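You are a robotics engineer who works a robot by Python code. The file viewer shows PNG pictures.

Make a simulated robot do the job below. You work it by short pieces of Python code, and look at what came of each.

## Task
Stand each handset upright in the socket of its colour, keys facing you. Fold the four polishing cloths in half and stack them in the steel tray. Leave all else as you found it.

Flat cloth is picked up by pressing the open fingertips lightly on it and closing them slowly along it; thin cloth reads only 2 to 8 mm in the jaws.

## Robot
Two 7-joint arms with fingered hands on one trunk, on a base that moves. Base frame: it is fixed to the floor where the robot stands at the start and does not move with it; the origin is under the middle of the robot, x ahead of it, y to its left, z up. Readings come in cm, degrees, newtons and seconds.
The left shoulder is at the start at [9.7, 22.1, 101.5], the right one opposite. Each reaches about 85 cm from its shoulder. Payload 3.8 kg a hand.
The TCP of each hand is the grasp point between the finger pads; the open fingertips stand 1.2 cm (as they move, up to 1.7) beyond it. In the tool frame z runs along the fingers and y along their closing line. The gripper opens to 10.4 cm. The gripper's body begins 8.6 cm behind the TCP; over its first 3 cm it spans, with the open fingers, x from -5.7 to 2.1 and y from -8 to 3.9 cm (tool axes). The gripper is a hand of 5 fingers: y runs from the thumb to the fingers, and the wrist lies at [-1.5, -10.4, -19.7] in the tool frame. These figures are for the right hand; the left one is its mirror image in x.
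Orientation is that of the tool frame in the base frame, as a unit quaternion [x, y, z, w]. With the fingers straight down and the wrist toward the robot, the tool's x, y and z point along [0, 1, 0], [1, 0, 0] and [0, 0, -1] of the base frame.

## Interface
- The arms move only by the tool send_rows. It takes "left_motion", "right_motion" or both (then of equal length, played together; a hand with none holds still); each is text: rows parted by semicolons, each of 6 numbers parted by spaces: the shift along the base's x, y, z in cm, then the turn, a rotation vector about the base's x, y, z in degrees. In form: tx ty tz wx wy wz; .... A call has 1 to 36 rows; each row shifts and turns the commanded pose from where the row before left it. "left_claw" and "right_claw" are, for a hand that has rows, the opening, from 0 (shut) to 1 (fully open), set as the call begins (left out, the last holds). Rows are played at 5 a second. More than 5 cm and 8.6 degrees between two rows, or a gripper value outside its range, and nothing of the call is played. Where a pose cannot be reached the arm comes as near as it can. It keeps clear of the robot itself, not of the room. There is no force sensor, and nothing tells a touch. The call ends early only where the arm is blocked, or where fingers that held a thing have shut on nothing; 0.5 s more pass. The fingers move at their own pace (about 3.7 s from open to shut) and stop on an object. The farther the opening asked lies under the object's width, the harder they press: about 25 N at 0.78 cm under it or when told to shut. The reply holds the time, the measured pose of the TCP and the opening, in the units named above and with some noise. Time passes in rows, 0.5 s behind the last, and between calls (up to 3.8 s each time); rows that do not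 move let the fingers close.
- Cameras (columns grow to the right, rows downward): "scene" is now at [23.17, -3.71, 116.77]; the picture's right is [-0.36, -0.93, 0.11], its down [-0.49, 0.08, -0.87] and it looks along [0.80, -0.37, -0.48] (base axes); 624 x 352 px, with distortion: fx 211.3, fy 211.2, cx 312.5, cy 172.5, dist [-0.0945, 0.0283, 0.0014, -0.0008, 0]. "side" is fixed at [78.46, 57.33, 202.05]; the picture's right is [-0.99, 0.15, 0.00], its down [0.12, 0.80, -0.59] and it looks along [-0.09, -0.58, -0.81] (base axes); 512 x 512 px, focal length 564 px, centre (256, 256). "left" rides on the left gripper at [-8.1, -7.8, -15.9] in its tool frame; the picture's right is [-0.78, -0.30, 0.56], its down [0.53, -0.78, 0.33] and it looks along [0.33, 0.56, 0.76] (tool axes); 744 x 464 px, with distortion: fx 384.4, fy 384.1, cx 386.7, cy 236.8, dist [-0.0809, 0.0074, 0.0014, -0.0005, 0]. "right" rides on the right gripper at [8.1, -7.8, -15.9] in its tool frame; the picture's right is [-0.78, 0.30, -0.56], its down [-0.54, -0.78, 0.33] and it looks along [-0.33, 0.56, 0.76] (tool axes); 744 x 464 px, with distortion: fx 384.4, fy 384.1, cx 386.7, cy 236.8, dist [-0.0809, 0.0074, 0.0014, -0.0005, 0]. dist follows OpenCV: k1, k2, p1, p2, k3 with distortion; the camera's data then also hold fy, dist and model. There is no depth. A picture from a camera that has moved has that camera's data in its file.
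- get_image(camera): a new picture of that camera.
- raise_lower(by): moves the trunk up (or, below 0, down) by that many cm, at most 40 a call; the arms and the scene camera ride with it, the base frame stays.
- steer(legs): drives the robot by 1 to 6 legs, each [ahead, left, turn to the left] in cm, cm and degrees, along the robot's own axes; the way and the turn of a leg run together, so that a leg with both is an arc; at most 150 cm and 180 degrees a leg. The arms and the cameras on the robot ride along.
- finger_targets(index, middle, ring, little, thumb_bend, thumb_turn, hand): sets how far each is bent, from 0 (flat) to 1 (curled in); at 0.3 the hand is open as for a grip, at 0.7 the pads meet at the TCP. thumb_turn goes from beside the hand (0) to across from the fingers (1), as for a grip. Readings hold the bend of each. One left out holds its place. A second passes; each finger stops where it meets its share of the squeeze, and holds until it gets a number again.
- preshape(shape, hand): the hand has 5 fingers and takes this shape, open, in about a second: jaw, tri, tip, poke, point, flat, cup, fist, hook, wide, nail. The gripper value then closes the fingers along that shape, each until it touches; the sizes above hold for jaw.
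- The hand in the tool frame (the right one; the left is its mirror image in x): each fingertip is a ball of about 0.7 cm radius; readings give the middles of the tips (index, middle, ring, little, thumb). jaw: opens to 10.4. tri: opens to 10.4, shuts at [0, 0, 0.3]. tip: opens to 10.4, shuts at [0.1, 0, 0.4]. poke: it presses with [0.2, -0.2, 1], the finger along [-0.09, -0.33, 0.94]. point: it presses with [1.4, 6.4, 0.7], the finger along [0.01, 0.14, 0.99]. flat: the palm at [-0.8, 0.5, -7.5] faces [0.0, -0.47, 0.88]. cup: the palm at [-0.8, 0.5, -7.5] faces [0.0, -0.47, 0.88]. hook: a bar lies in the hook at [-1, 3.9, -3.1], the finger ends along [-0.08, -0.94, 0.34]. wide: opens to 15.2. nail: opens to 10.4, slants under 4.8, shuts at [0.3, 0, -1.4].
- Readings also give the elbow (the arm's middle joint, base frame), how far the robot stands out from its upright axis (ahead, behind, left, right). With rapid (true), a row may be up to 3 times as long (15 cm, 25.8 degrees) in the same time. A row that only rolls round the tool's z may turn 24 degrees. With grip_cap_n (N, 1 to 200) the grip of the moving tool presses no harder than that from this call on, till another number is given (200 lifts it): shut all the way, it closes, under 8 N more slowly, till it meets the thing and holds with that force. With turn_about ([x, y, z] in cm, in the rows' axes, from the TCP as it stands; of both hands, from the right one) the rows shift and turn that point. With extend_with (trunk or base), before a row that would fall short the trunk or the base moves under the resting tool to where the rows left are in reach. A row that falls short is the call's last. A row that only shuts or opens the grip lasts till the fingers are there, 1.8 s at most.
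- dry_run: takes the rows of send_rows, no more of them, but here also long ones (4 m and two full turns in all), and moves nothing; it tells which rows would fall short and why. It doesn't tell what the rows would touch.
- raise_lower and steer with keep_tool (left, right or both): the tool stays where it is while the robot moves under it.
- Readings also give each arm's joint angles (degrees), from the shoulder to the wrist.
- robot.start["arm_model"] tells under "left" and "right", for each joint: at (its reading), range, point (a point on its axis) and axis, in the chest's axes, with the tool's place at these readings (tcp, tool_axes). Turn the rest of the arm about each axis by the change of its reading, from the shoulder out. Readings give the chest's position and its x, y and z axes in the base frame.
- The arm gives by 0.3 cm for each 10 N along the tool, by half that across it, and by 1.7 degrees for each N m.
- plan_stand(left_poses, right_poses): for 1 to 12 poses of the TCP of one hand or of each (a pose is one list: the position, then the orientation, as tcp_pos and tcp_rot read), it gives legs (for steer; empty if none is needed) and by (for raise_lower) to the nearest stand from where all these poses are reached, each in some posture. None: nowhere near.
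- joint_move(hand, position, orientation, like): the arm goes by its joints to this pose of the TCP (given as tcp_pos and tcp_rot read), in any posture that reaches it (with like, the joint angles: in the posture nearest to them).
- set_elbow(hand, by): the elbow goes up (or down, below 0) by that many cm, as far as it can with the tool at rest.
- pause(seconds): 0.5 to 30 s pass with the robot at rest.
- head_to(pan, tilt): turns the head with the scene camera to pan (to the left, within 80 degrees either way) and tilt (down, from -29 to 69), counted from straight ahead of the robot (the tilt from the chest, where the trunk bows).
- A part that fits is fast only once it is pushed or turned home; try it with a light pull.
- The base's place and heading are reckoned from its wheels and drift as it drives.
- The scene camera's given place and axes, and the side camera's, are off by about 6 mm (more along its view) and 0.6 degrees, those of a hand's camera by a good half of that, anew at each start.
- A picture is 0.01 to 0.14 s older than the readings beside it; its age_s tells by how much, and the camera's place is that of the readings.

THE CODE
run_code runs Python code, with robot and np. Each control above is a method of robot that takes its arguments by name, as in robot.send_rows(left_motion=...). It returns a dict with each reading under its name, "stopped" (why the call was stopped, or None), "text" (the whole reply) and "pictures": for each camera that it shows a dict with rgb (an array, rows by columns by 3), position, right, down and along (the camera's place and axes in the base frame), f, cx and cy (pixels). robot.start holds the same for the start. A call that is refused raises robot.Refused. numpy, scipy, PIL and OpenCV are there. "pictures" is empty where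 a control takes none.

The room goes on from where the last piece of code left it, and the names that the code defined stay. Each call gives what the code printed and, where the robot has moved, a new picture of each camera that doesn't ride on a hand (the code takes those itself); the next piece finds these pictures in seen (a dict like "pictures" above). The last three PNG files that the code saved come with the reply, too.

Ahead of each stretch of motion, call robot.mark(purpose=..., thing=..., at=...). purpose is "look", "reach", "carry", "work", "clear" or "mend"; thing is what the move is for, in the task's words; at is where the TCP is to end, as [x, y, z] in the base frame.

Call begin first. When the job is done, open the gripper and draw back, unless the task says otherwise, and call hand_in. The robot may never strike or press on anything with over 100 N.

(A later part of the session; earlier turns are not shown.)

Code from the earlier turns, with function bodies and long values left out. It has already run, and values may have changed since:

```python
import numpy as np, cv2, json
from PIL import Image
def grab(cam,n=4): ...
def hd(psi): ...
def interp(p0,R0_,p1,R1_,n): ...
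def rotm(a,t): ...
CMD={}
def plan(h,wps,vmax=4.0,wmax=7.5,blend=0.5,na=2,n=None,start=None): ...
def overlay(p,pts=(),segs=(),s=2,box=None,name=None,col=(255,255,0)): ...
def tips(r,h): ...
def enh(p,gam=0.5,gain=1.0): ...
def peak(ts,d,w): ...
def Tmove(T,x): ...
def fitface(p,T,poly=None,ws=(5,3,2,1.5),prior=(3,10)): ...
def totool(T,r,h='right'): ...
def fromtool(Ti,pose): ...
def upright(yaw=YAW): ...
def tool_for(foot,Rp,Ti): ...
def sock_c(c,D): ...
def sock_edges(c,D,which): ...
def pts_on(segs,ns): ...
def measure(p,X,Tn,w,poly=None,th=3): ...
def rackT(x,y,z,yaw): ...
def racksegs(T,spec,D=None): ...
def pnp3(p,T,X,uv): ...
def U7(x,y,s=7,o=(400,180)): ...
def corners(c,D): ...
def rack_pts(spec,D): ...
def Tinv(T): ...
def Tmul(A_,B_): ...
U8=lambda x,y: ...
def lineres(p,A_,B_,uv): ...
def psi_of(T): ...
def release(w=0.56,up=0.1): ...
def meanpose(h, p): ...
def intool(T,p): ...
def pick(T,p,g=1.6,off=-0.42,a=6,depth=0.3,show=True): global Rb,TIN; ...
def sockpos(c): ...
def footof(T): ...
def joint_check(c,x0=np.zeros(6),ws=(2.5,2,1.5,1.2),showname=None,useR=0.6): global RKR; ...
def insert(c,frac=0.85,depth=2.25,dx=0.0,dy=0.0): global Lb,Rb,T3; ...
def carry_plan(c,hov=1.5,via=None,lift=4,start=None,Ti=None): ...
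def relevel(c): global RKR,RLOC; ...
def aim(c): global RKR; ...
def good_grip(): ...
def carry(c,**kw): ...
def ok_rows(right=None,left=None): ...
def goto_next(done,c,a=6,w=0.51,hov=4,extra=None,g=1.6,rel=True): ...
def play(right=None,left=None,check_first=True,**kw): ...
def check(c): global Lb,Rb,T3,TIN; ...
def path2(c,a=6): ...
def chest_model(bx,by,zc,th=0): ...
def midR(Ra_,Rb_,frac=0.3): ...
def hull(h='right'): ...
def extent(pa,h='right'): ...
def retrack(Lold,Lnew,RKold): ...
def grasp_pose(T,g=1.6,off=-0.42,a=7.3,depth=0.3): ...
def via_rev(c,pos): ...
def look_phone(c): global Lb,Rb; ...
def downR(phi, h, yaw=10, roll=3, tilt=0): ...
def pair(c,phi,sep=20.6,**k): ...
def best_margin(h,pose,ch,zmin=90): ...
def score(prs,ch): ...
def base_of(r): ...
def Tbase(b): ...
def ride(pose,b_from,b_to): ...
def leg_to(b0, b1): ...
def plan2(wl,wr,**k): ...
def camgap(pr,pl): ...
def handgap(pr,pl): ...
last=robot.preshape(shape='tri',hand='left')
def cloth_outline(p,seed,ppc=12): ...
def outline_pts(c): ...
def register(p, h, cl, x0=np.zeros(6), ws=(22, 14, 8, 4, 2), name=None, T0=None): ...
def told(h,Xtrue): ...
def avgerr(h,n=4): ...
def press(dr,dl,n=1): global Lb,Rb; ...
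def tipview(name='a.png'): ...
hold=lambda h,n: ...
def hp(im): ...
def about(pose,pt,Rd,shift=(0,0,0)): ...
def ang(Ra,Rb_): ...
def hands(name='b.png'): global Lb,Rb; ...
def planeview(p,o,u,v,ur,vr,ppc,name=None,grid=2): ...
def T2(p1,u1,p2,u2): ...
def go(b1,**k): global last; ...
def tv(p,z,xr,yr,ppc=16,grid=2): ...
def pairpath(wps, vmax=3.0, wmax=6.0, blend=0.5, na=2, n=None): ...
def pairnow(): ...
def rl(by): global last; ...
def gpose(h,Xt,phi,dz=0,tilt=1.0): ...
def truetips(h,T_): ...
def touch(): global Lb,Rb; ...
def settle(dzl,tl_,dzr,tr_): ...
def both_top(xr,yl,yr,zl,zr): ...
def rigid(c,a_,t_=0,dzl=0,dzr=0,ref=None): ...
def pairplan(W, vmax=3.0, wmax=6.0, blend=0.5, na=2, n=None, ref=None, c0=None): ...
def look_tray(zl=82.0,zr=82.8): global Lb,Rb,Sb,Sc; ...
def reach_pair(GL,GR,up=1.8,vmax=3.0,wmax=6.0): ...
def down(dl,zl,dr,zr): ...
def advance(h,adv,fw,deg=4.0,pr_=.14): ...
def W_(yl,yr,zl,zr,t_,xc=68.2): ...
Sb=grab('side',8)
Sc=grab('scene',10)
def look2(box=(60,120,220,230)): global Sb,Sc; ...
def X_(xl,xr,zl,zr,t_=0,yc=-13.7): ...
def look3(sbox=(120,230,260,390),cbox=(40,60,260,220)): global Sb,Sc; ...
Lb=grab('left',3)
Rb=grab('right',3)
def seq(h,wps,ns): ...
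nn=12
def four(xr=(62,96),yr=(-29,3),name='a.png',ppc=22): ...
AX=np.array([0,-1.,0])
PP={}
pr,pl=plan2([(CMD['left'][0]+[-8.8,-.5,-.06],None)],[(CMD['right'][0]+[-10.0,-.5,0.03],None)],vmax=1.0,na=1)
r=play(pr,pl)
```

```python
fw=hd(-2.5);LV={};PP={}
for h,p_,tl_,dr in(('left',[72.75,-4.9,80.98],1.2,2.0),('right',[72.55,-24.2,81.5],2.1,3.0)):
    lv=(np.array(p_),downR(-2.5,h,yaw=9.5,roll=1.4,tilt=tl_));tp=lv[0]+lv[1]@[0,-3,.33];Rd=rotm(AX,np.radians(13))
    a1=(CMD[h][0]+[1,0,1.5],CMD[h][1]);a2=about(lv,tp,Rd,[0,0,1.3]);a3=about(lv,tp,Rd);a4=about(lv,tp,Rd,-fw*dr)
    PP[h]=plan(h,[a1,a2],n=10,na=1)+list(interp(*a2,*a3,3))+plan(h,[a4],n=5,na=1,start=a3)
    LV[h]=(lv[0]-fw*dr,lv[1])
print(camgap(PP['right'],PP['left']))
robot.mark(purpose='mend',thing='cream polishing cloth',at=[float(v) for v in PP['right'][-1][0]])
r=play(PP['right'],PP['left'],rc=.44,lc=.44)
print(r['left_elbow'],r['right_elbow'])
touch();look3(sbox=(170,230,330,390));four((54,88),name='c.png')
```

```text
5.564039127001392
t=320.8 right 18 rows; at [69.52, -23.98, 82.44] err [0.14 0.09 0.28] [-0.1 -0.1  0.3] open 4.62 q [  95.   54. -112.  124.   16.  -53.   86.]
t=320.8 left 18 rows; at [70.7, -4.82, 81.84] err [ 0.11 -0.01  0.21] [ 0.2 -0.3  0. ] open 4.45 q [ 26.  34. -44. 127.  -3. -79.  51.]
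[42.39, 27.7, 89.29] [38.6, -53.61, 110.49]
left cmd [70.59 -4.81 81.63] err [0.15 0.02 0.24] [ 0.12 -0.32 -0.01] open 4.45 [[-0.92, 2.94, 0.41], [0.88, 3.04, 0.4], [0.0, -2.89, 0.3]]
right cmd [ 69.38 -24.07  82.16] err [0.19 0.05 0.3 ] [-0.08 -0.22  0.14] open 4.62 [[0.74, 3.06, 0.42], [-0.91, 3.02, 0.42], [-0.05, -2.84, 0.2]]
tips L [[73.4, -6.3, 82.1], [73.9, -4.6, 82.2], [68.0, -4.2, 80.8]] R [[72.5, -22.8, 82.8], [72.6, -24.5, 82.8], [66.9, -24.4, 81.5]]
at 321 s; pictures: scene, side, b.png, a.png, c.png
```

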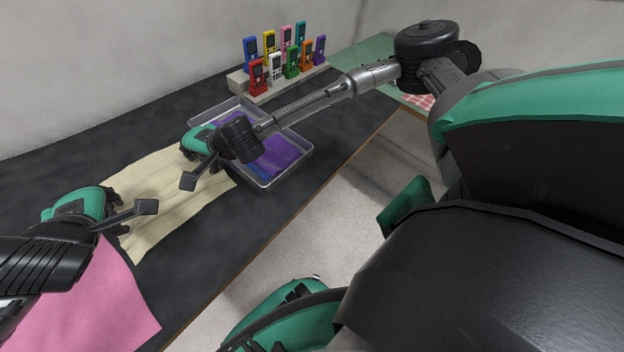

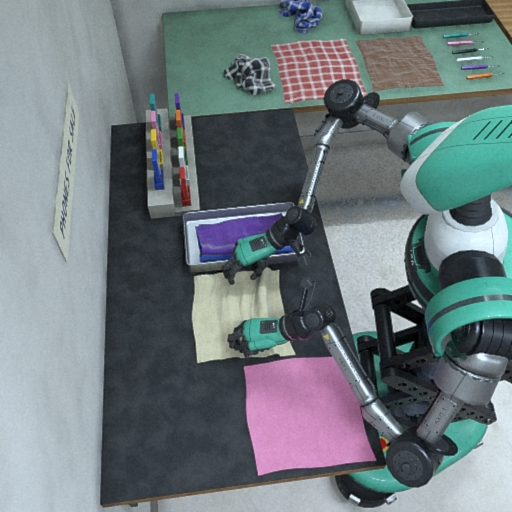

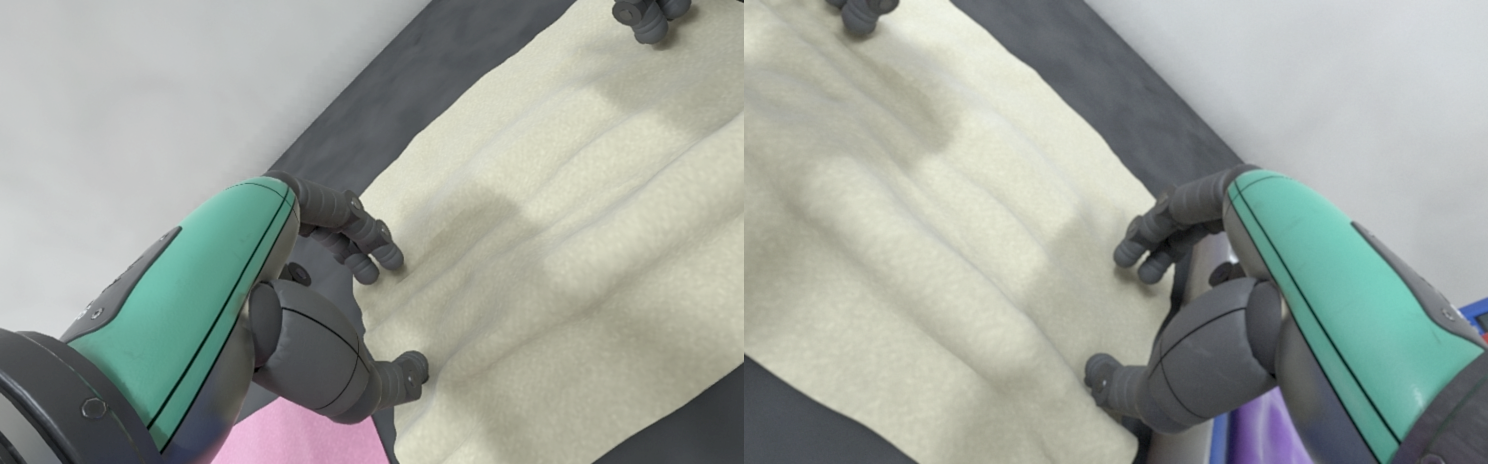

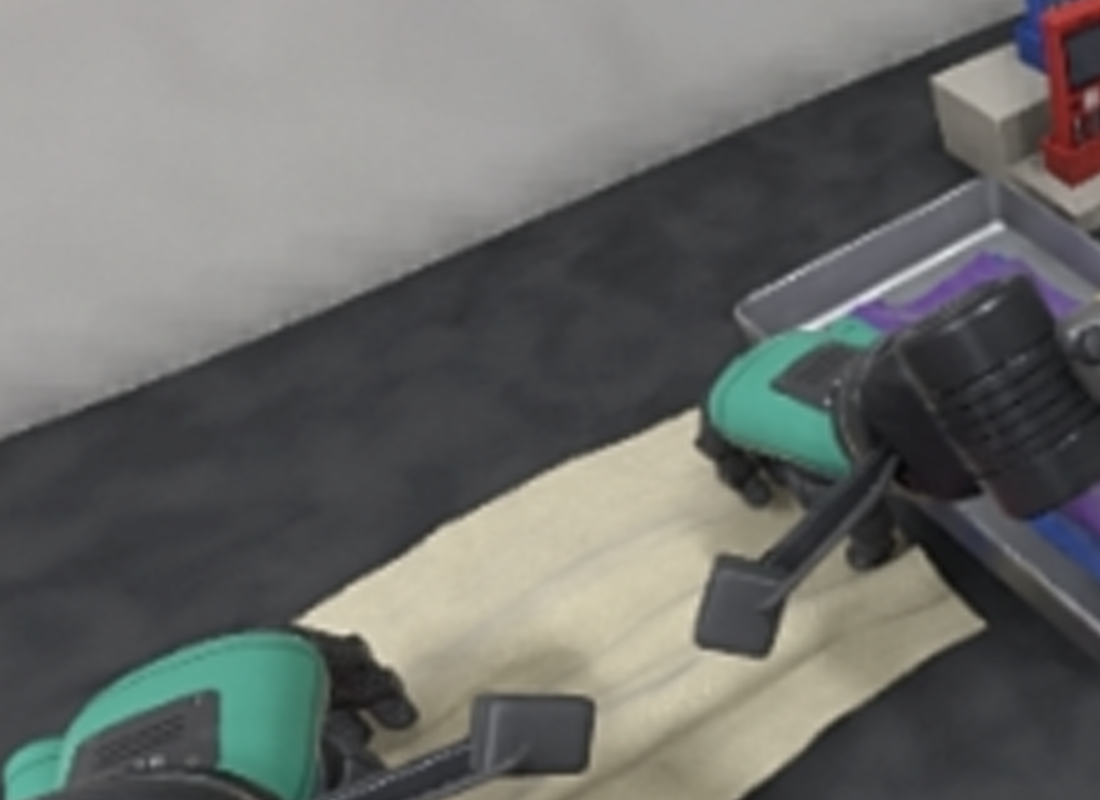

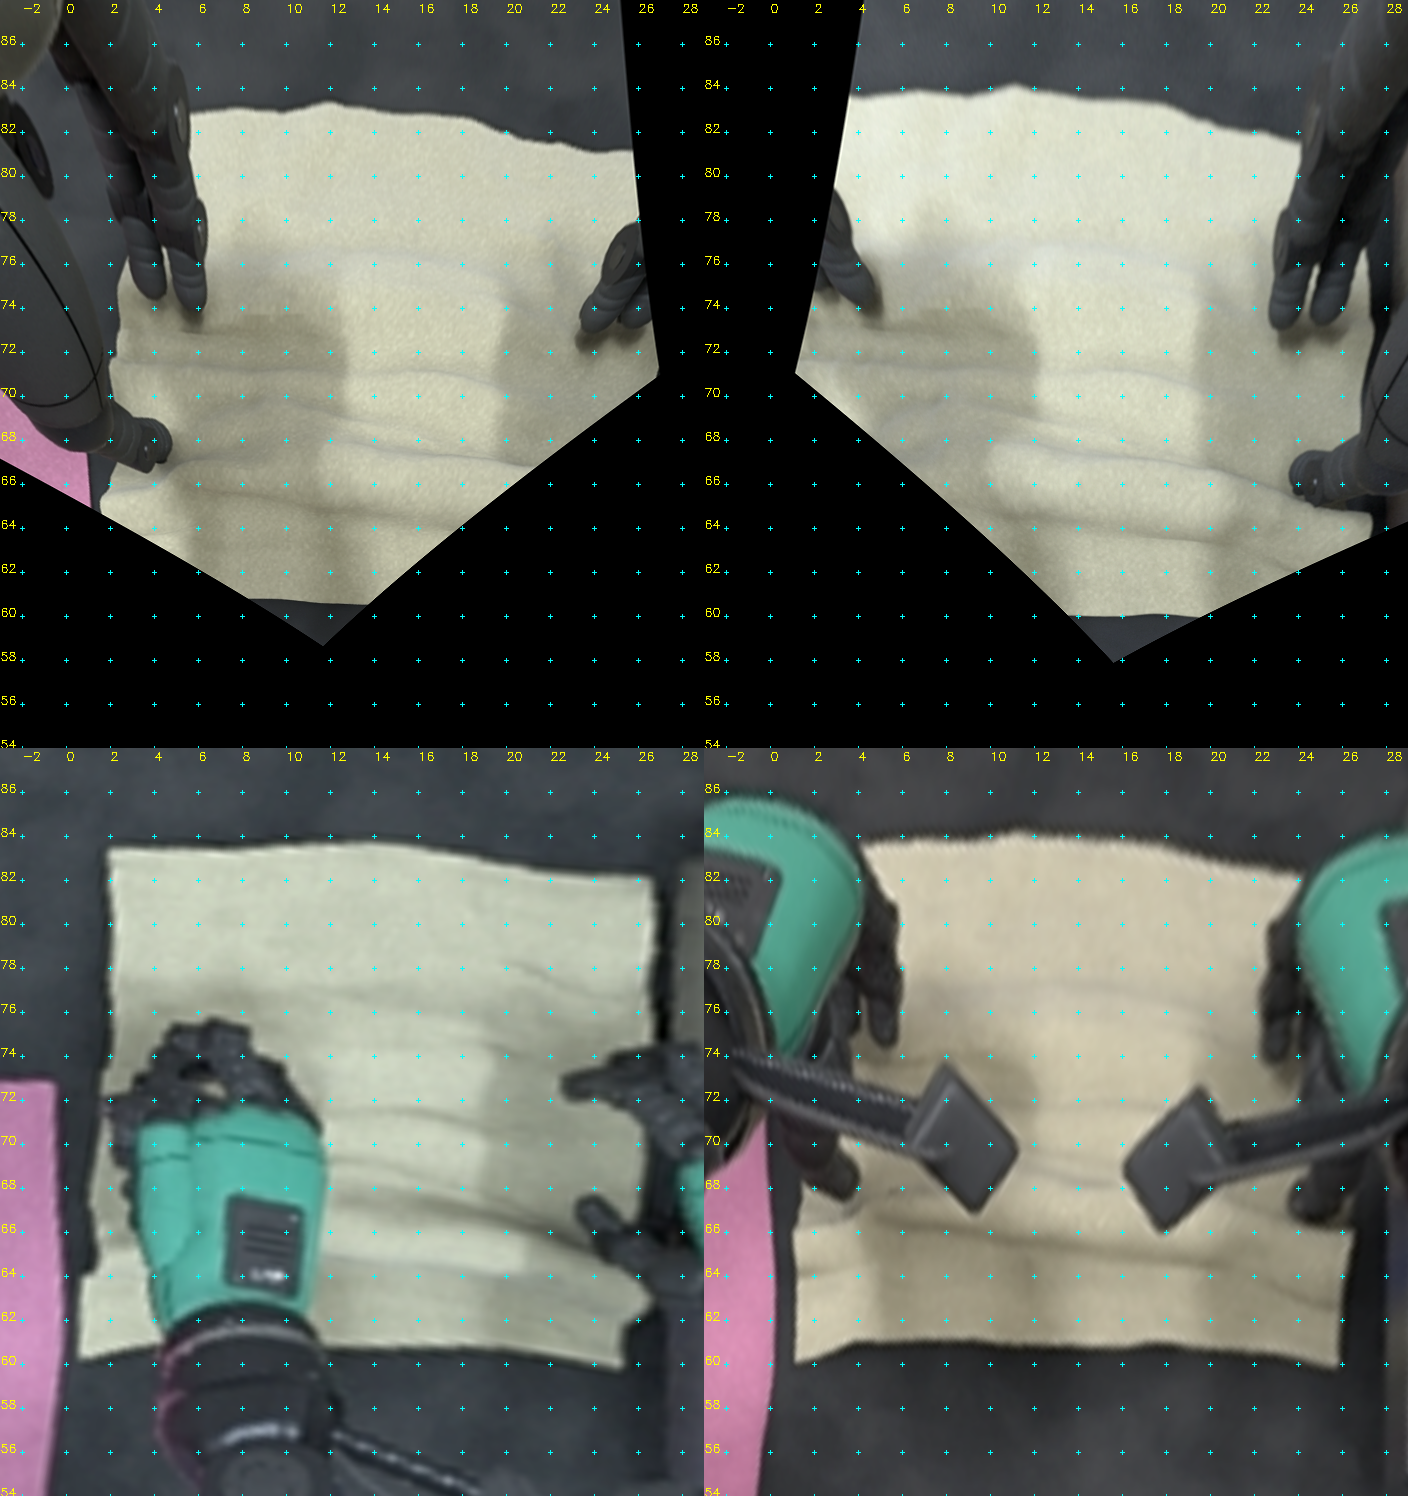

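```python
robot.mark(purpose='work',thing='cream polishing cloth',at=[70.7,-24.1,81.6])
pl=list(interp(*CMD['left'],LV['left'][0]+[.1,0,.03],LV['left'][1],3));pr=list(interp(*CMD['right'],LV['right'][0]+[.1,0,.05],LV['right'][1],3))
r=play(pr,pl)
touch();tipview()
print(tips(last,'left')[[0,1,4]].round(2),tips(last,'right')[[0,1,4]].round(2))
```

```text
t=321.9 right 3 rows; at [69.75, -23.92, 81.79] err [0.1  0.15 0.24] [0.1 0.1 0.1] open 4.73 q [ 102.   49. -114.  117.   42.  -50.   73.]
t=321.9 left 3 rows; at [70.94, -4.77, 81.24] err [0.09 0.04 0.23] [-0.1  0.1 -0.3] open 4.73 q [ 31.  30. -39. 121.  14. -87.  45.]
left cmd [70.85 -4.81 81.01] err [0.03 0.03 0.23] [-0.05  0.01 -0.36] open 4.73 [[-0.92, 2.94, 0.41], [0.88, 3.04, 0.4], [-0.12, -3.38, 0.34]]
right cmd [ 69.65 -24.07  81.55] err [-0.03  0.11  0.12] [0.11 0.11 0.12] open 4.73 [[0.88, 2.92, 0.45], [-0.91, 2.93, 0.47], [-0.02, -3.3, 0.32]]
[[73.62 -6.31 80.91]
 [74.1  -4.57 80.88]
 [67.62 -4.17 80.84]] [[ 72.55 -22.67  81.46]
 [ 72.78 -24.45  81.41]
 [ 66.49 -24.34  81.35]]
at 322 s; pictures: scene, side, a.png
```

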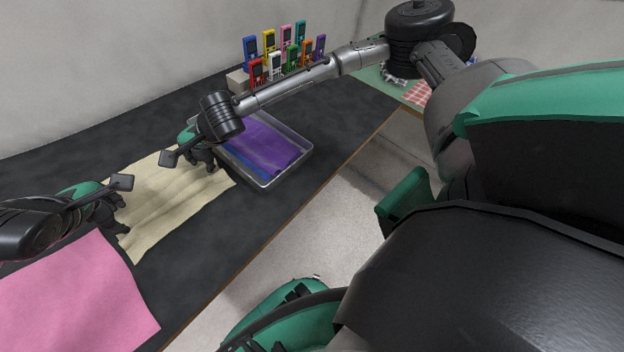

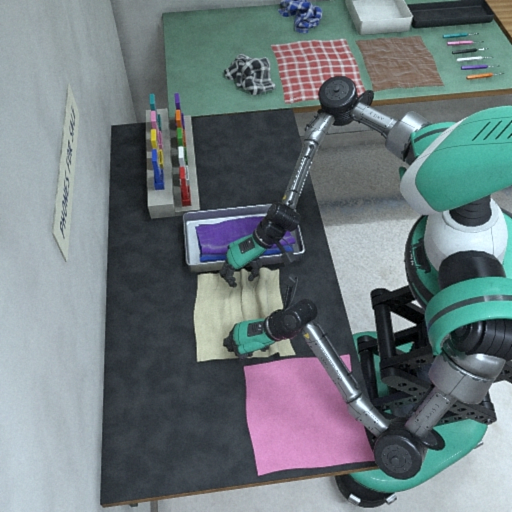

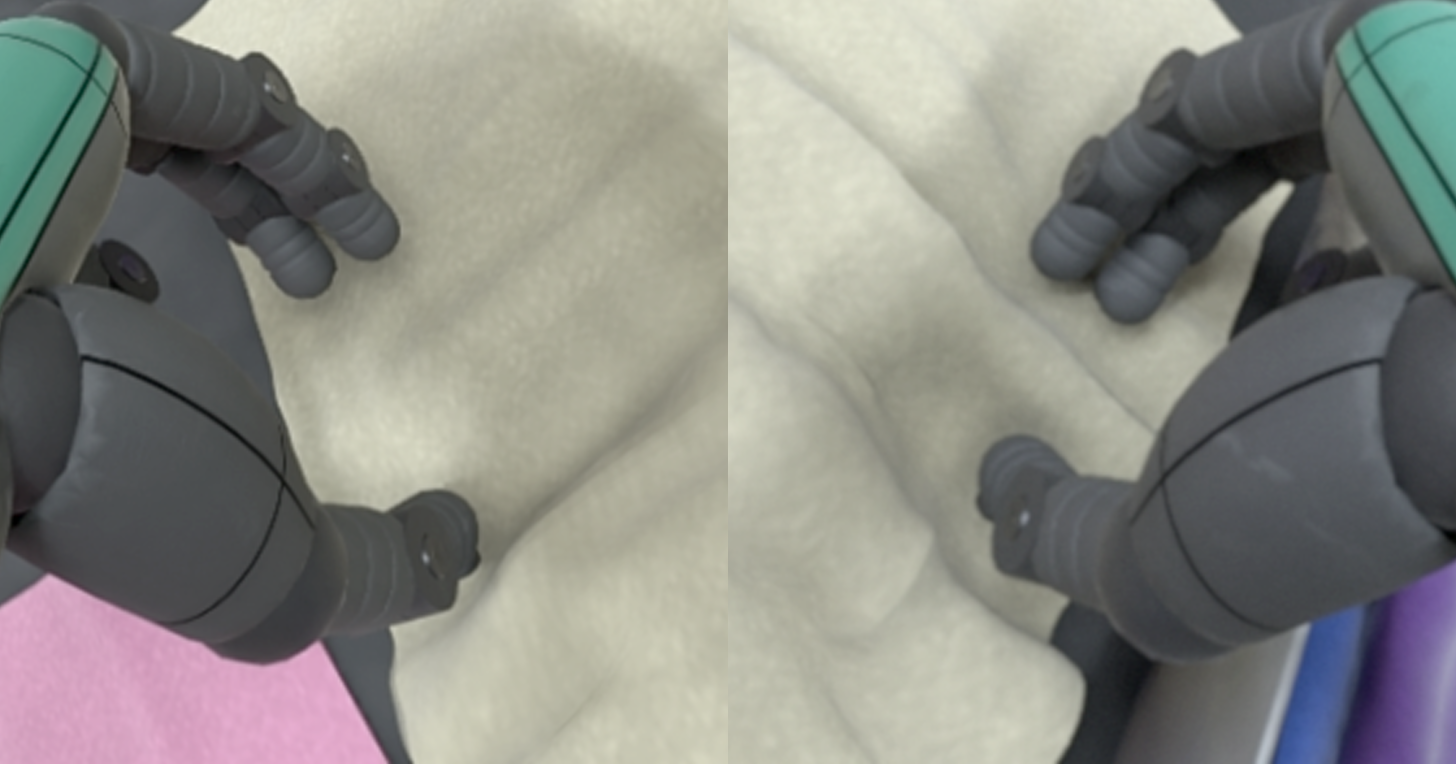

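```python
Sb=grab('side',6);Sc=grab('scene',6);four((54,88),name='c.png')
```

```text
tips L [[73.6, -6.3, 80.9], [74.1, -4.6, 80.9], [67.6, -4.2, 80.8]] R [[72.6, -22.7, 81.5], [72.8, -24.4, 81.4], [66.5, -24.3, 81.4]]
at 322 s; pictures: c.png
```

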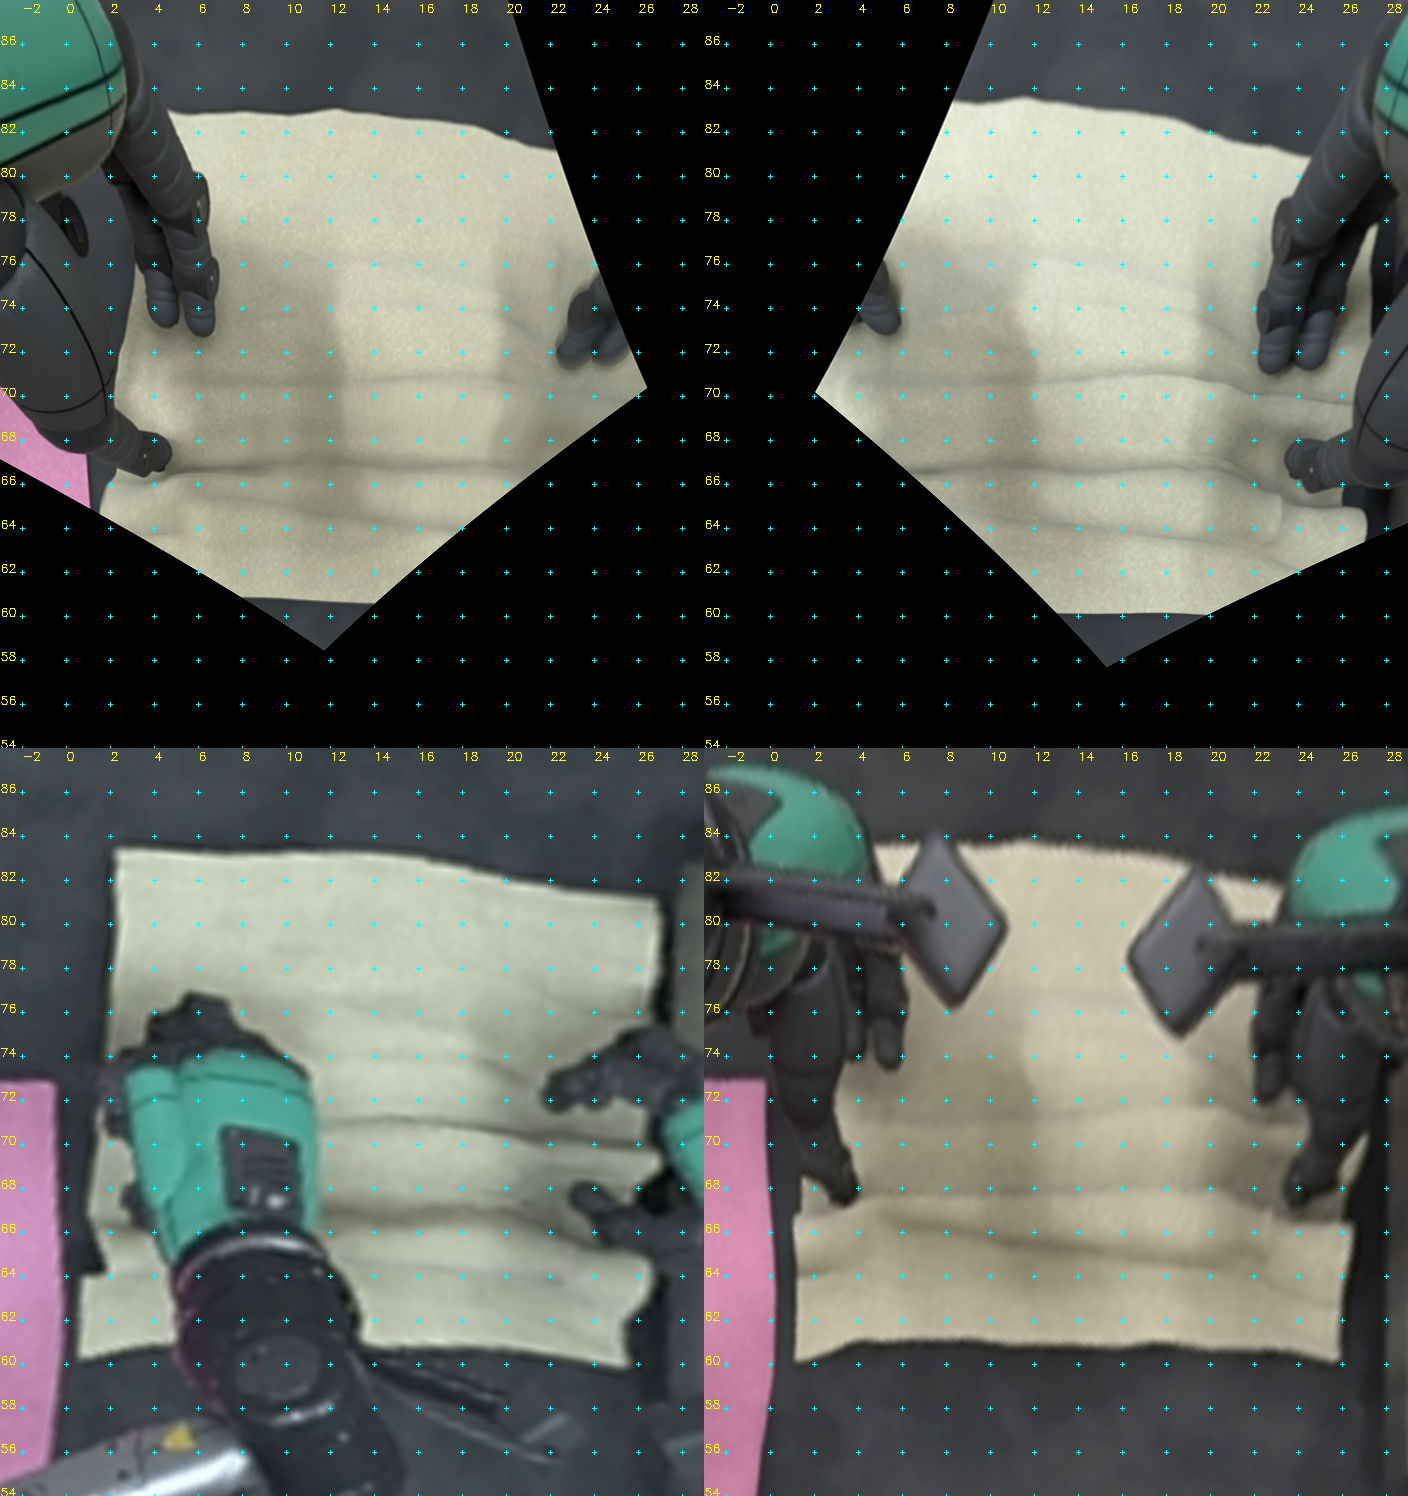

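```python
nn=11
Pr=[(CMD['right'][0]+fw*min(1.9,0.25*(k+1))-[0,0,.06],CMD['right'][1]) for k in range(nn)]
Pl=[(CMD['left'][0]+fw*min(2.5,0.31*(k+1)),CMD['left'][1]) for k in range(nn)]
robot.mark(purpose='work',thing='cream polishing cloth',at=[float(v) for v in Pr[-1][0]])
r=play(Pr,Pl,rc=0,lc=0)
touch();look3(sbox=(170,230,330,390));four((54,88),name='c.png')
```

```text
t=325.0 right 11 rows; at [71.49, -24.09, 81.69] err [-0.06  0.06  0.2 ] [ 0.1 -0.1  0. ] open 0.14 q [ 102.   47. -113.  113.   44.  -49.   72.]
t=325.0 left 11 rows; at [73.27, -4.82, 81.06] err [-0.08  0.1   0.05] [ 0.   0.1 -0.3] open 0.0 q [ 34.  29. -38. 116.  15. -85.  43.]
left cmd [73.35 -4.92 81.01] err [-0.08  0.11  0.07] [ 0.03  0.03 -0.35] open 0.0 [[-0.63, -0.44, 0.19], [0.93, -0.79, -0.1], [-0.05, -1.67, 0.18]]
right cmd [ 71.55 -24.15  81.49] err [-0.    0.03  0.22] [ 0.15 -0.15 -0.02] open 0.14 [[1.18, 1.05, 0.41], [-0.84, -0.02, 0.06], [0.49, 0.12, -0.13]]
tips L [[72.7, -5.3, 80.9], [72.7, -3.7, 81.1], [71.6, -4.5, 80.8]] R [[72.4, -22.8, 81.3], [71.6, -24.9, 81.6], [71.5, -23.6, 81.8]]
at 325 s; pictures: scene, side, b.png, a.png, c.png
```

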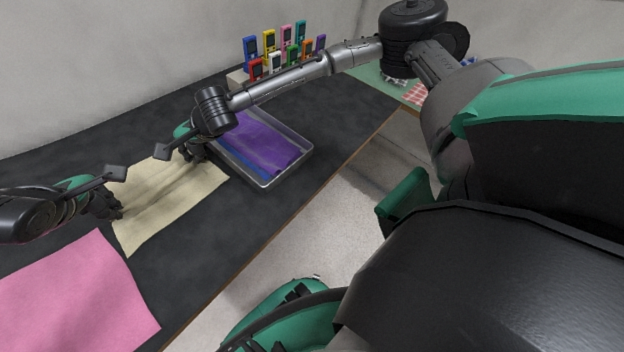

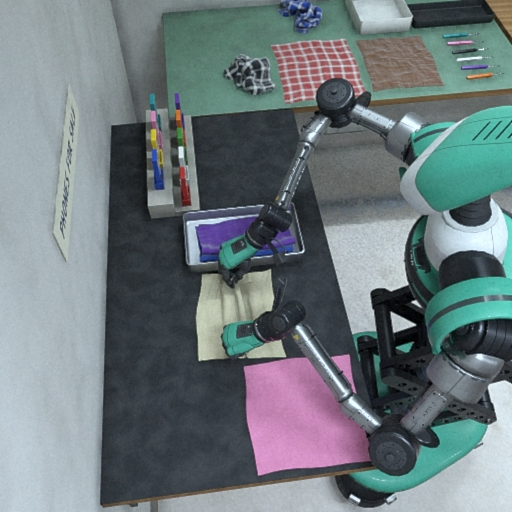

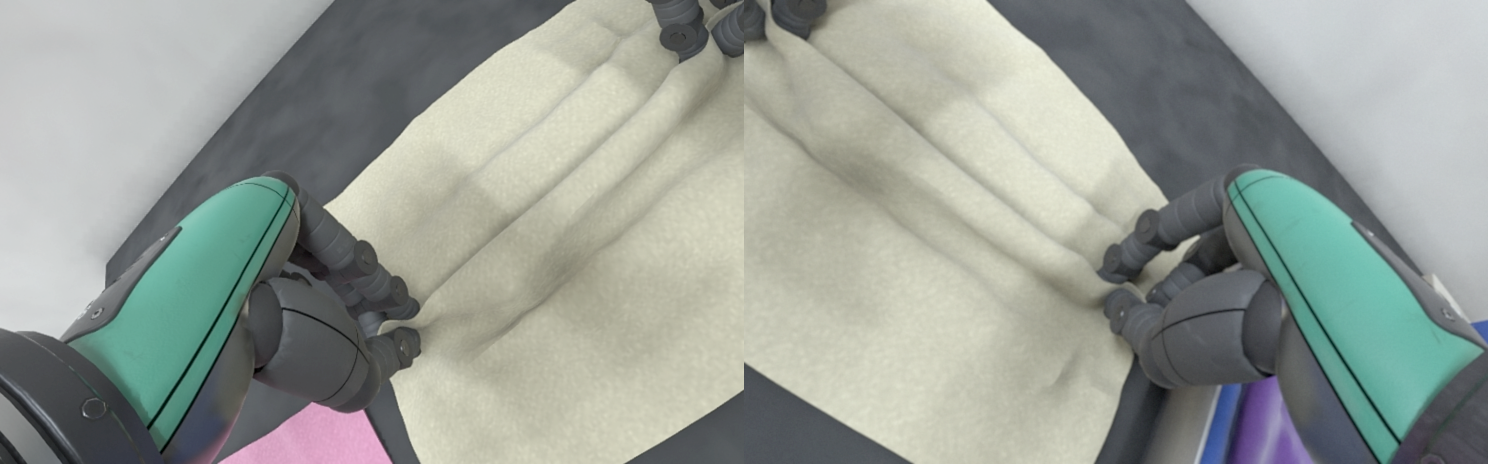

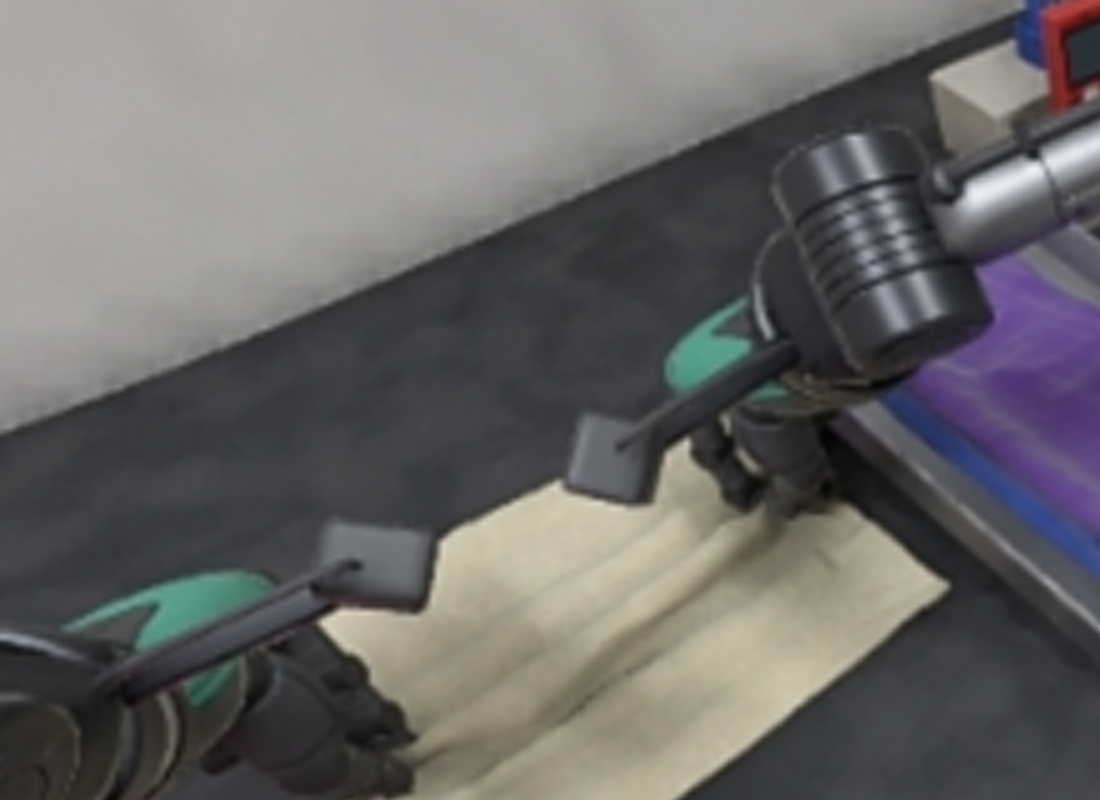

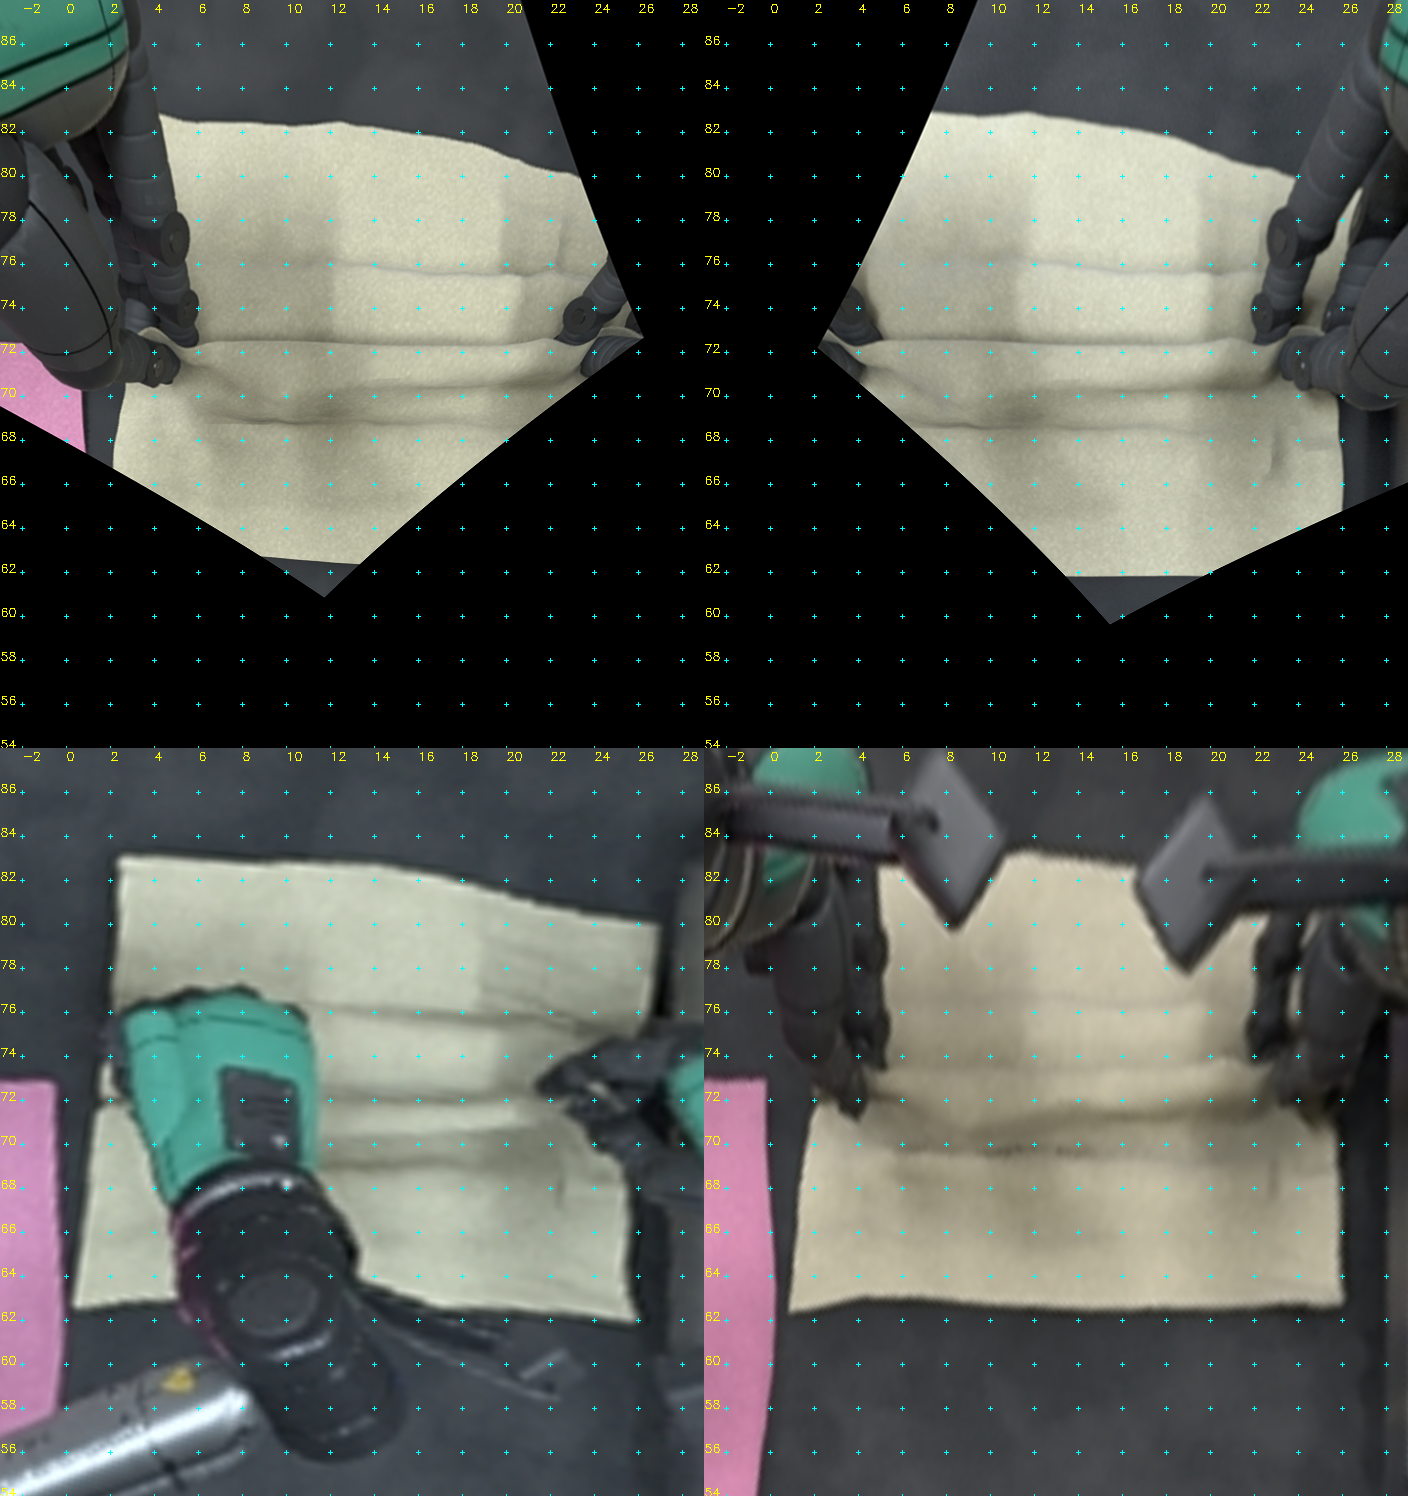

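```python
Lb=grab('left',5);Rb=grab('right',5)
i1=overlay(enh(Rb,1.3),s=4.5,box=(290,180,470,380));i2=overlay(enh(Lb,1.3),s=4.5,box=(570,0,744,200))
Image.fromarray(np.hstack([i1,i2])).save('a.png')
i1=overlay(enh(Lb,1.3),s=4.5,box=(330,220,510,400));i2=overlay(enh(Sc,1.2),s=13.5,box=(165,135,225,195))
Image.fromarray(np.hstack([i1,i2])).save('b.png')
print(last['right_bend'],last['left_bend'])
```

```text
[0.66, 0.73, 1.0, 1.0, 0.71, 1.0] [0.72, 0.74, 0.99, 1.0, 0.62, 1.0]
at 325 s; pictures: a.png, b.png
```

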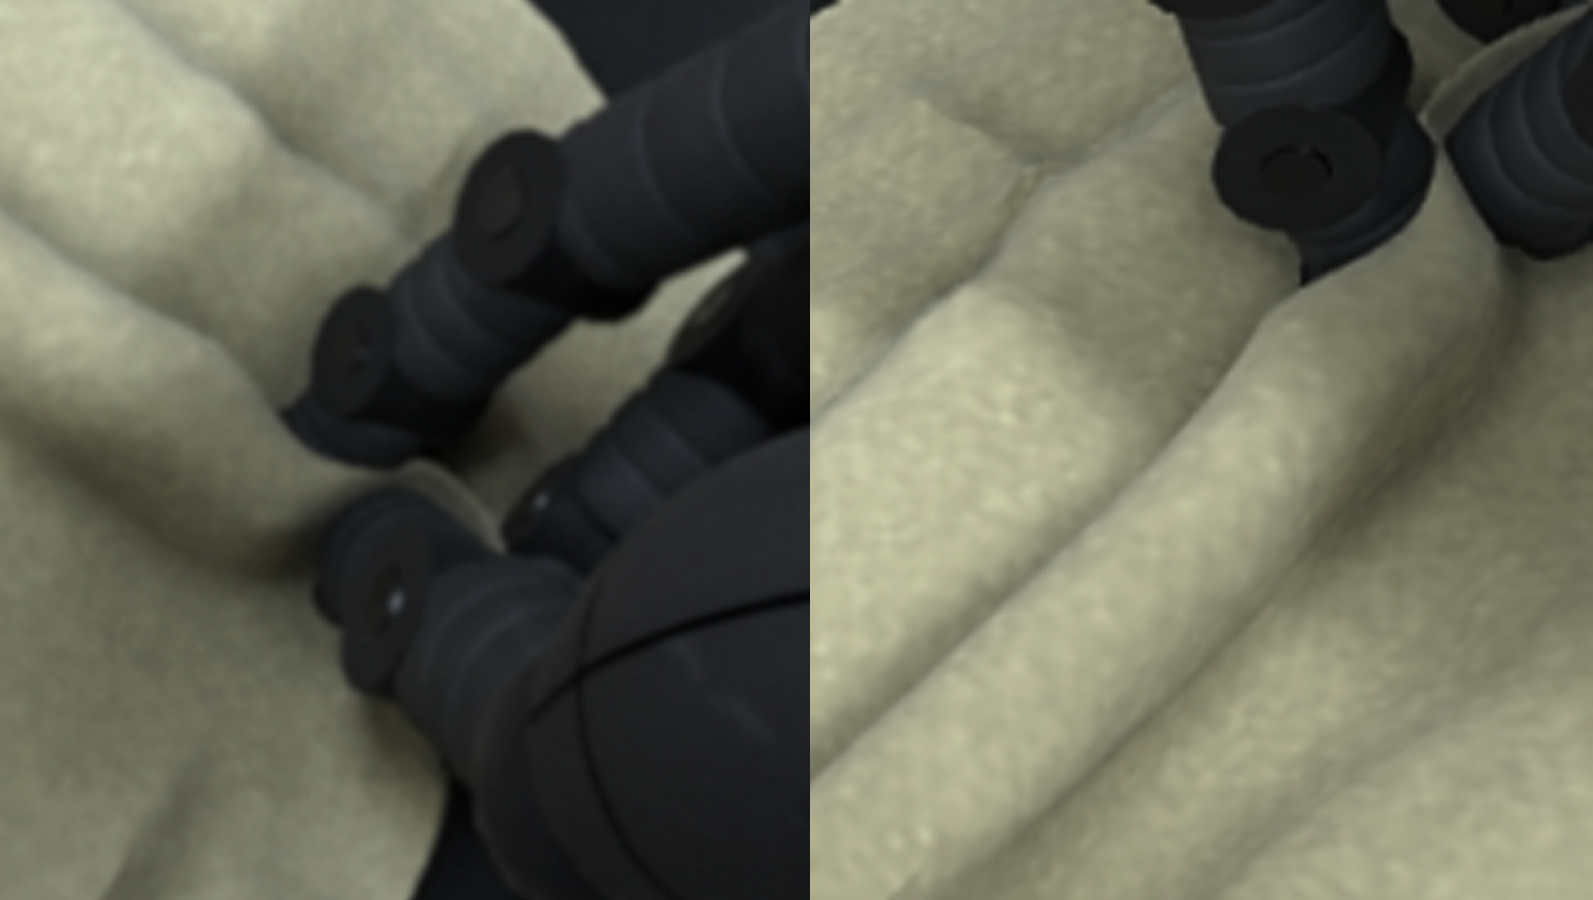

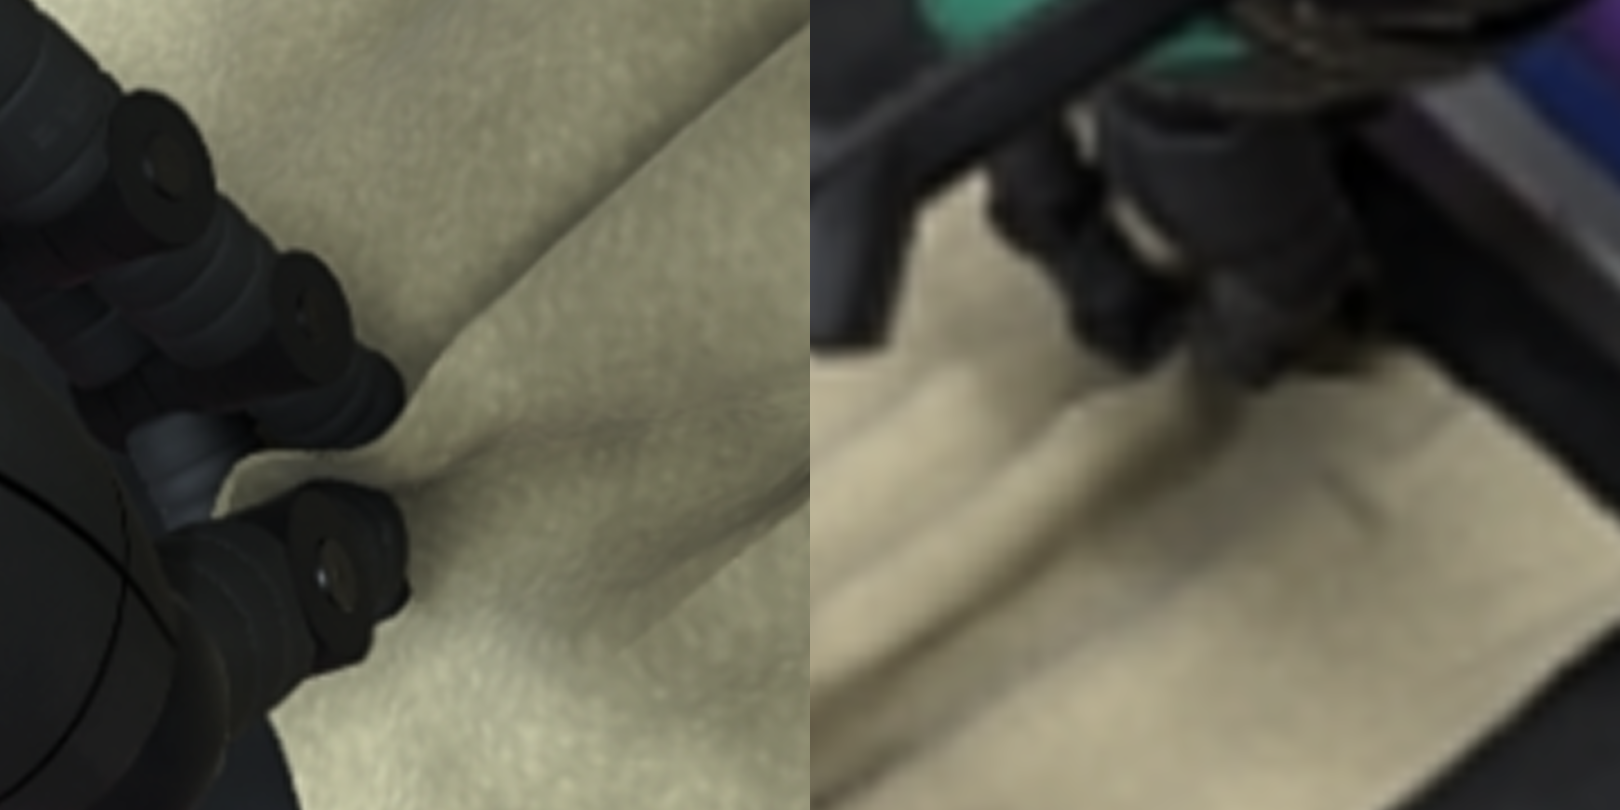

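```python
c,a_,_=pairnow();print(pairnow())
pr,pl=pairpath([(c+[0,0,5],a_,0),(c+[5,0,15.8],a_,0)],vmax=2.0)
robot.mark(purpose='carry',thing='cream polishing cloth',at=[float(v) for v in pr[-1][0]])
r=play(pr,pl)
hands();Sb=grab('side',6);Sc=grab('scene',8)
c,a_,_=pairnow();u=-hd(a_);o=c-hd(a_-90)*1.0;o[2]=0
planeview(enh(Sc,.9),o,u,[0,0,1],(-16,16),(80,104),28,name='a.png')
overlay(enh(Sb,.9),s=7,box=(160,220,270,380),name='c.png')
```

```text
(array([ 72.45, -14.54,  81.25]), np.float64(84.7), np.float64(19.31))
t=328.0 right 11 rows; at [76.53, -24.04, 97.33] err [-0.03  0.12  0.04] [-0.2  0.   0.1] open 0.0 q [ 116.   43. -104.  104.   72.  -57.   53.]
t=328.0 left 11 rows; at [78.27, -4.84, 96.79] err [-0.07  0.08 -0.02] [-0.   0.2 -0.4] open 0.0 q [  55.   22.  -31.  109.   26. -102.   36.]
at 329 s; pictures: scene, side, b.png, a.png, c.png
```

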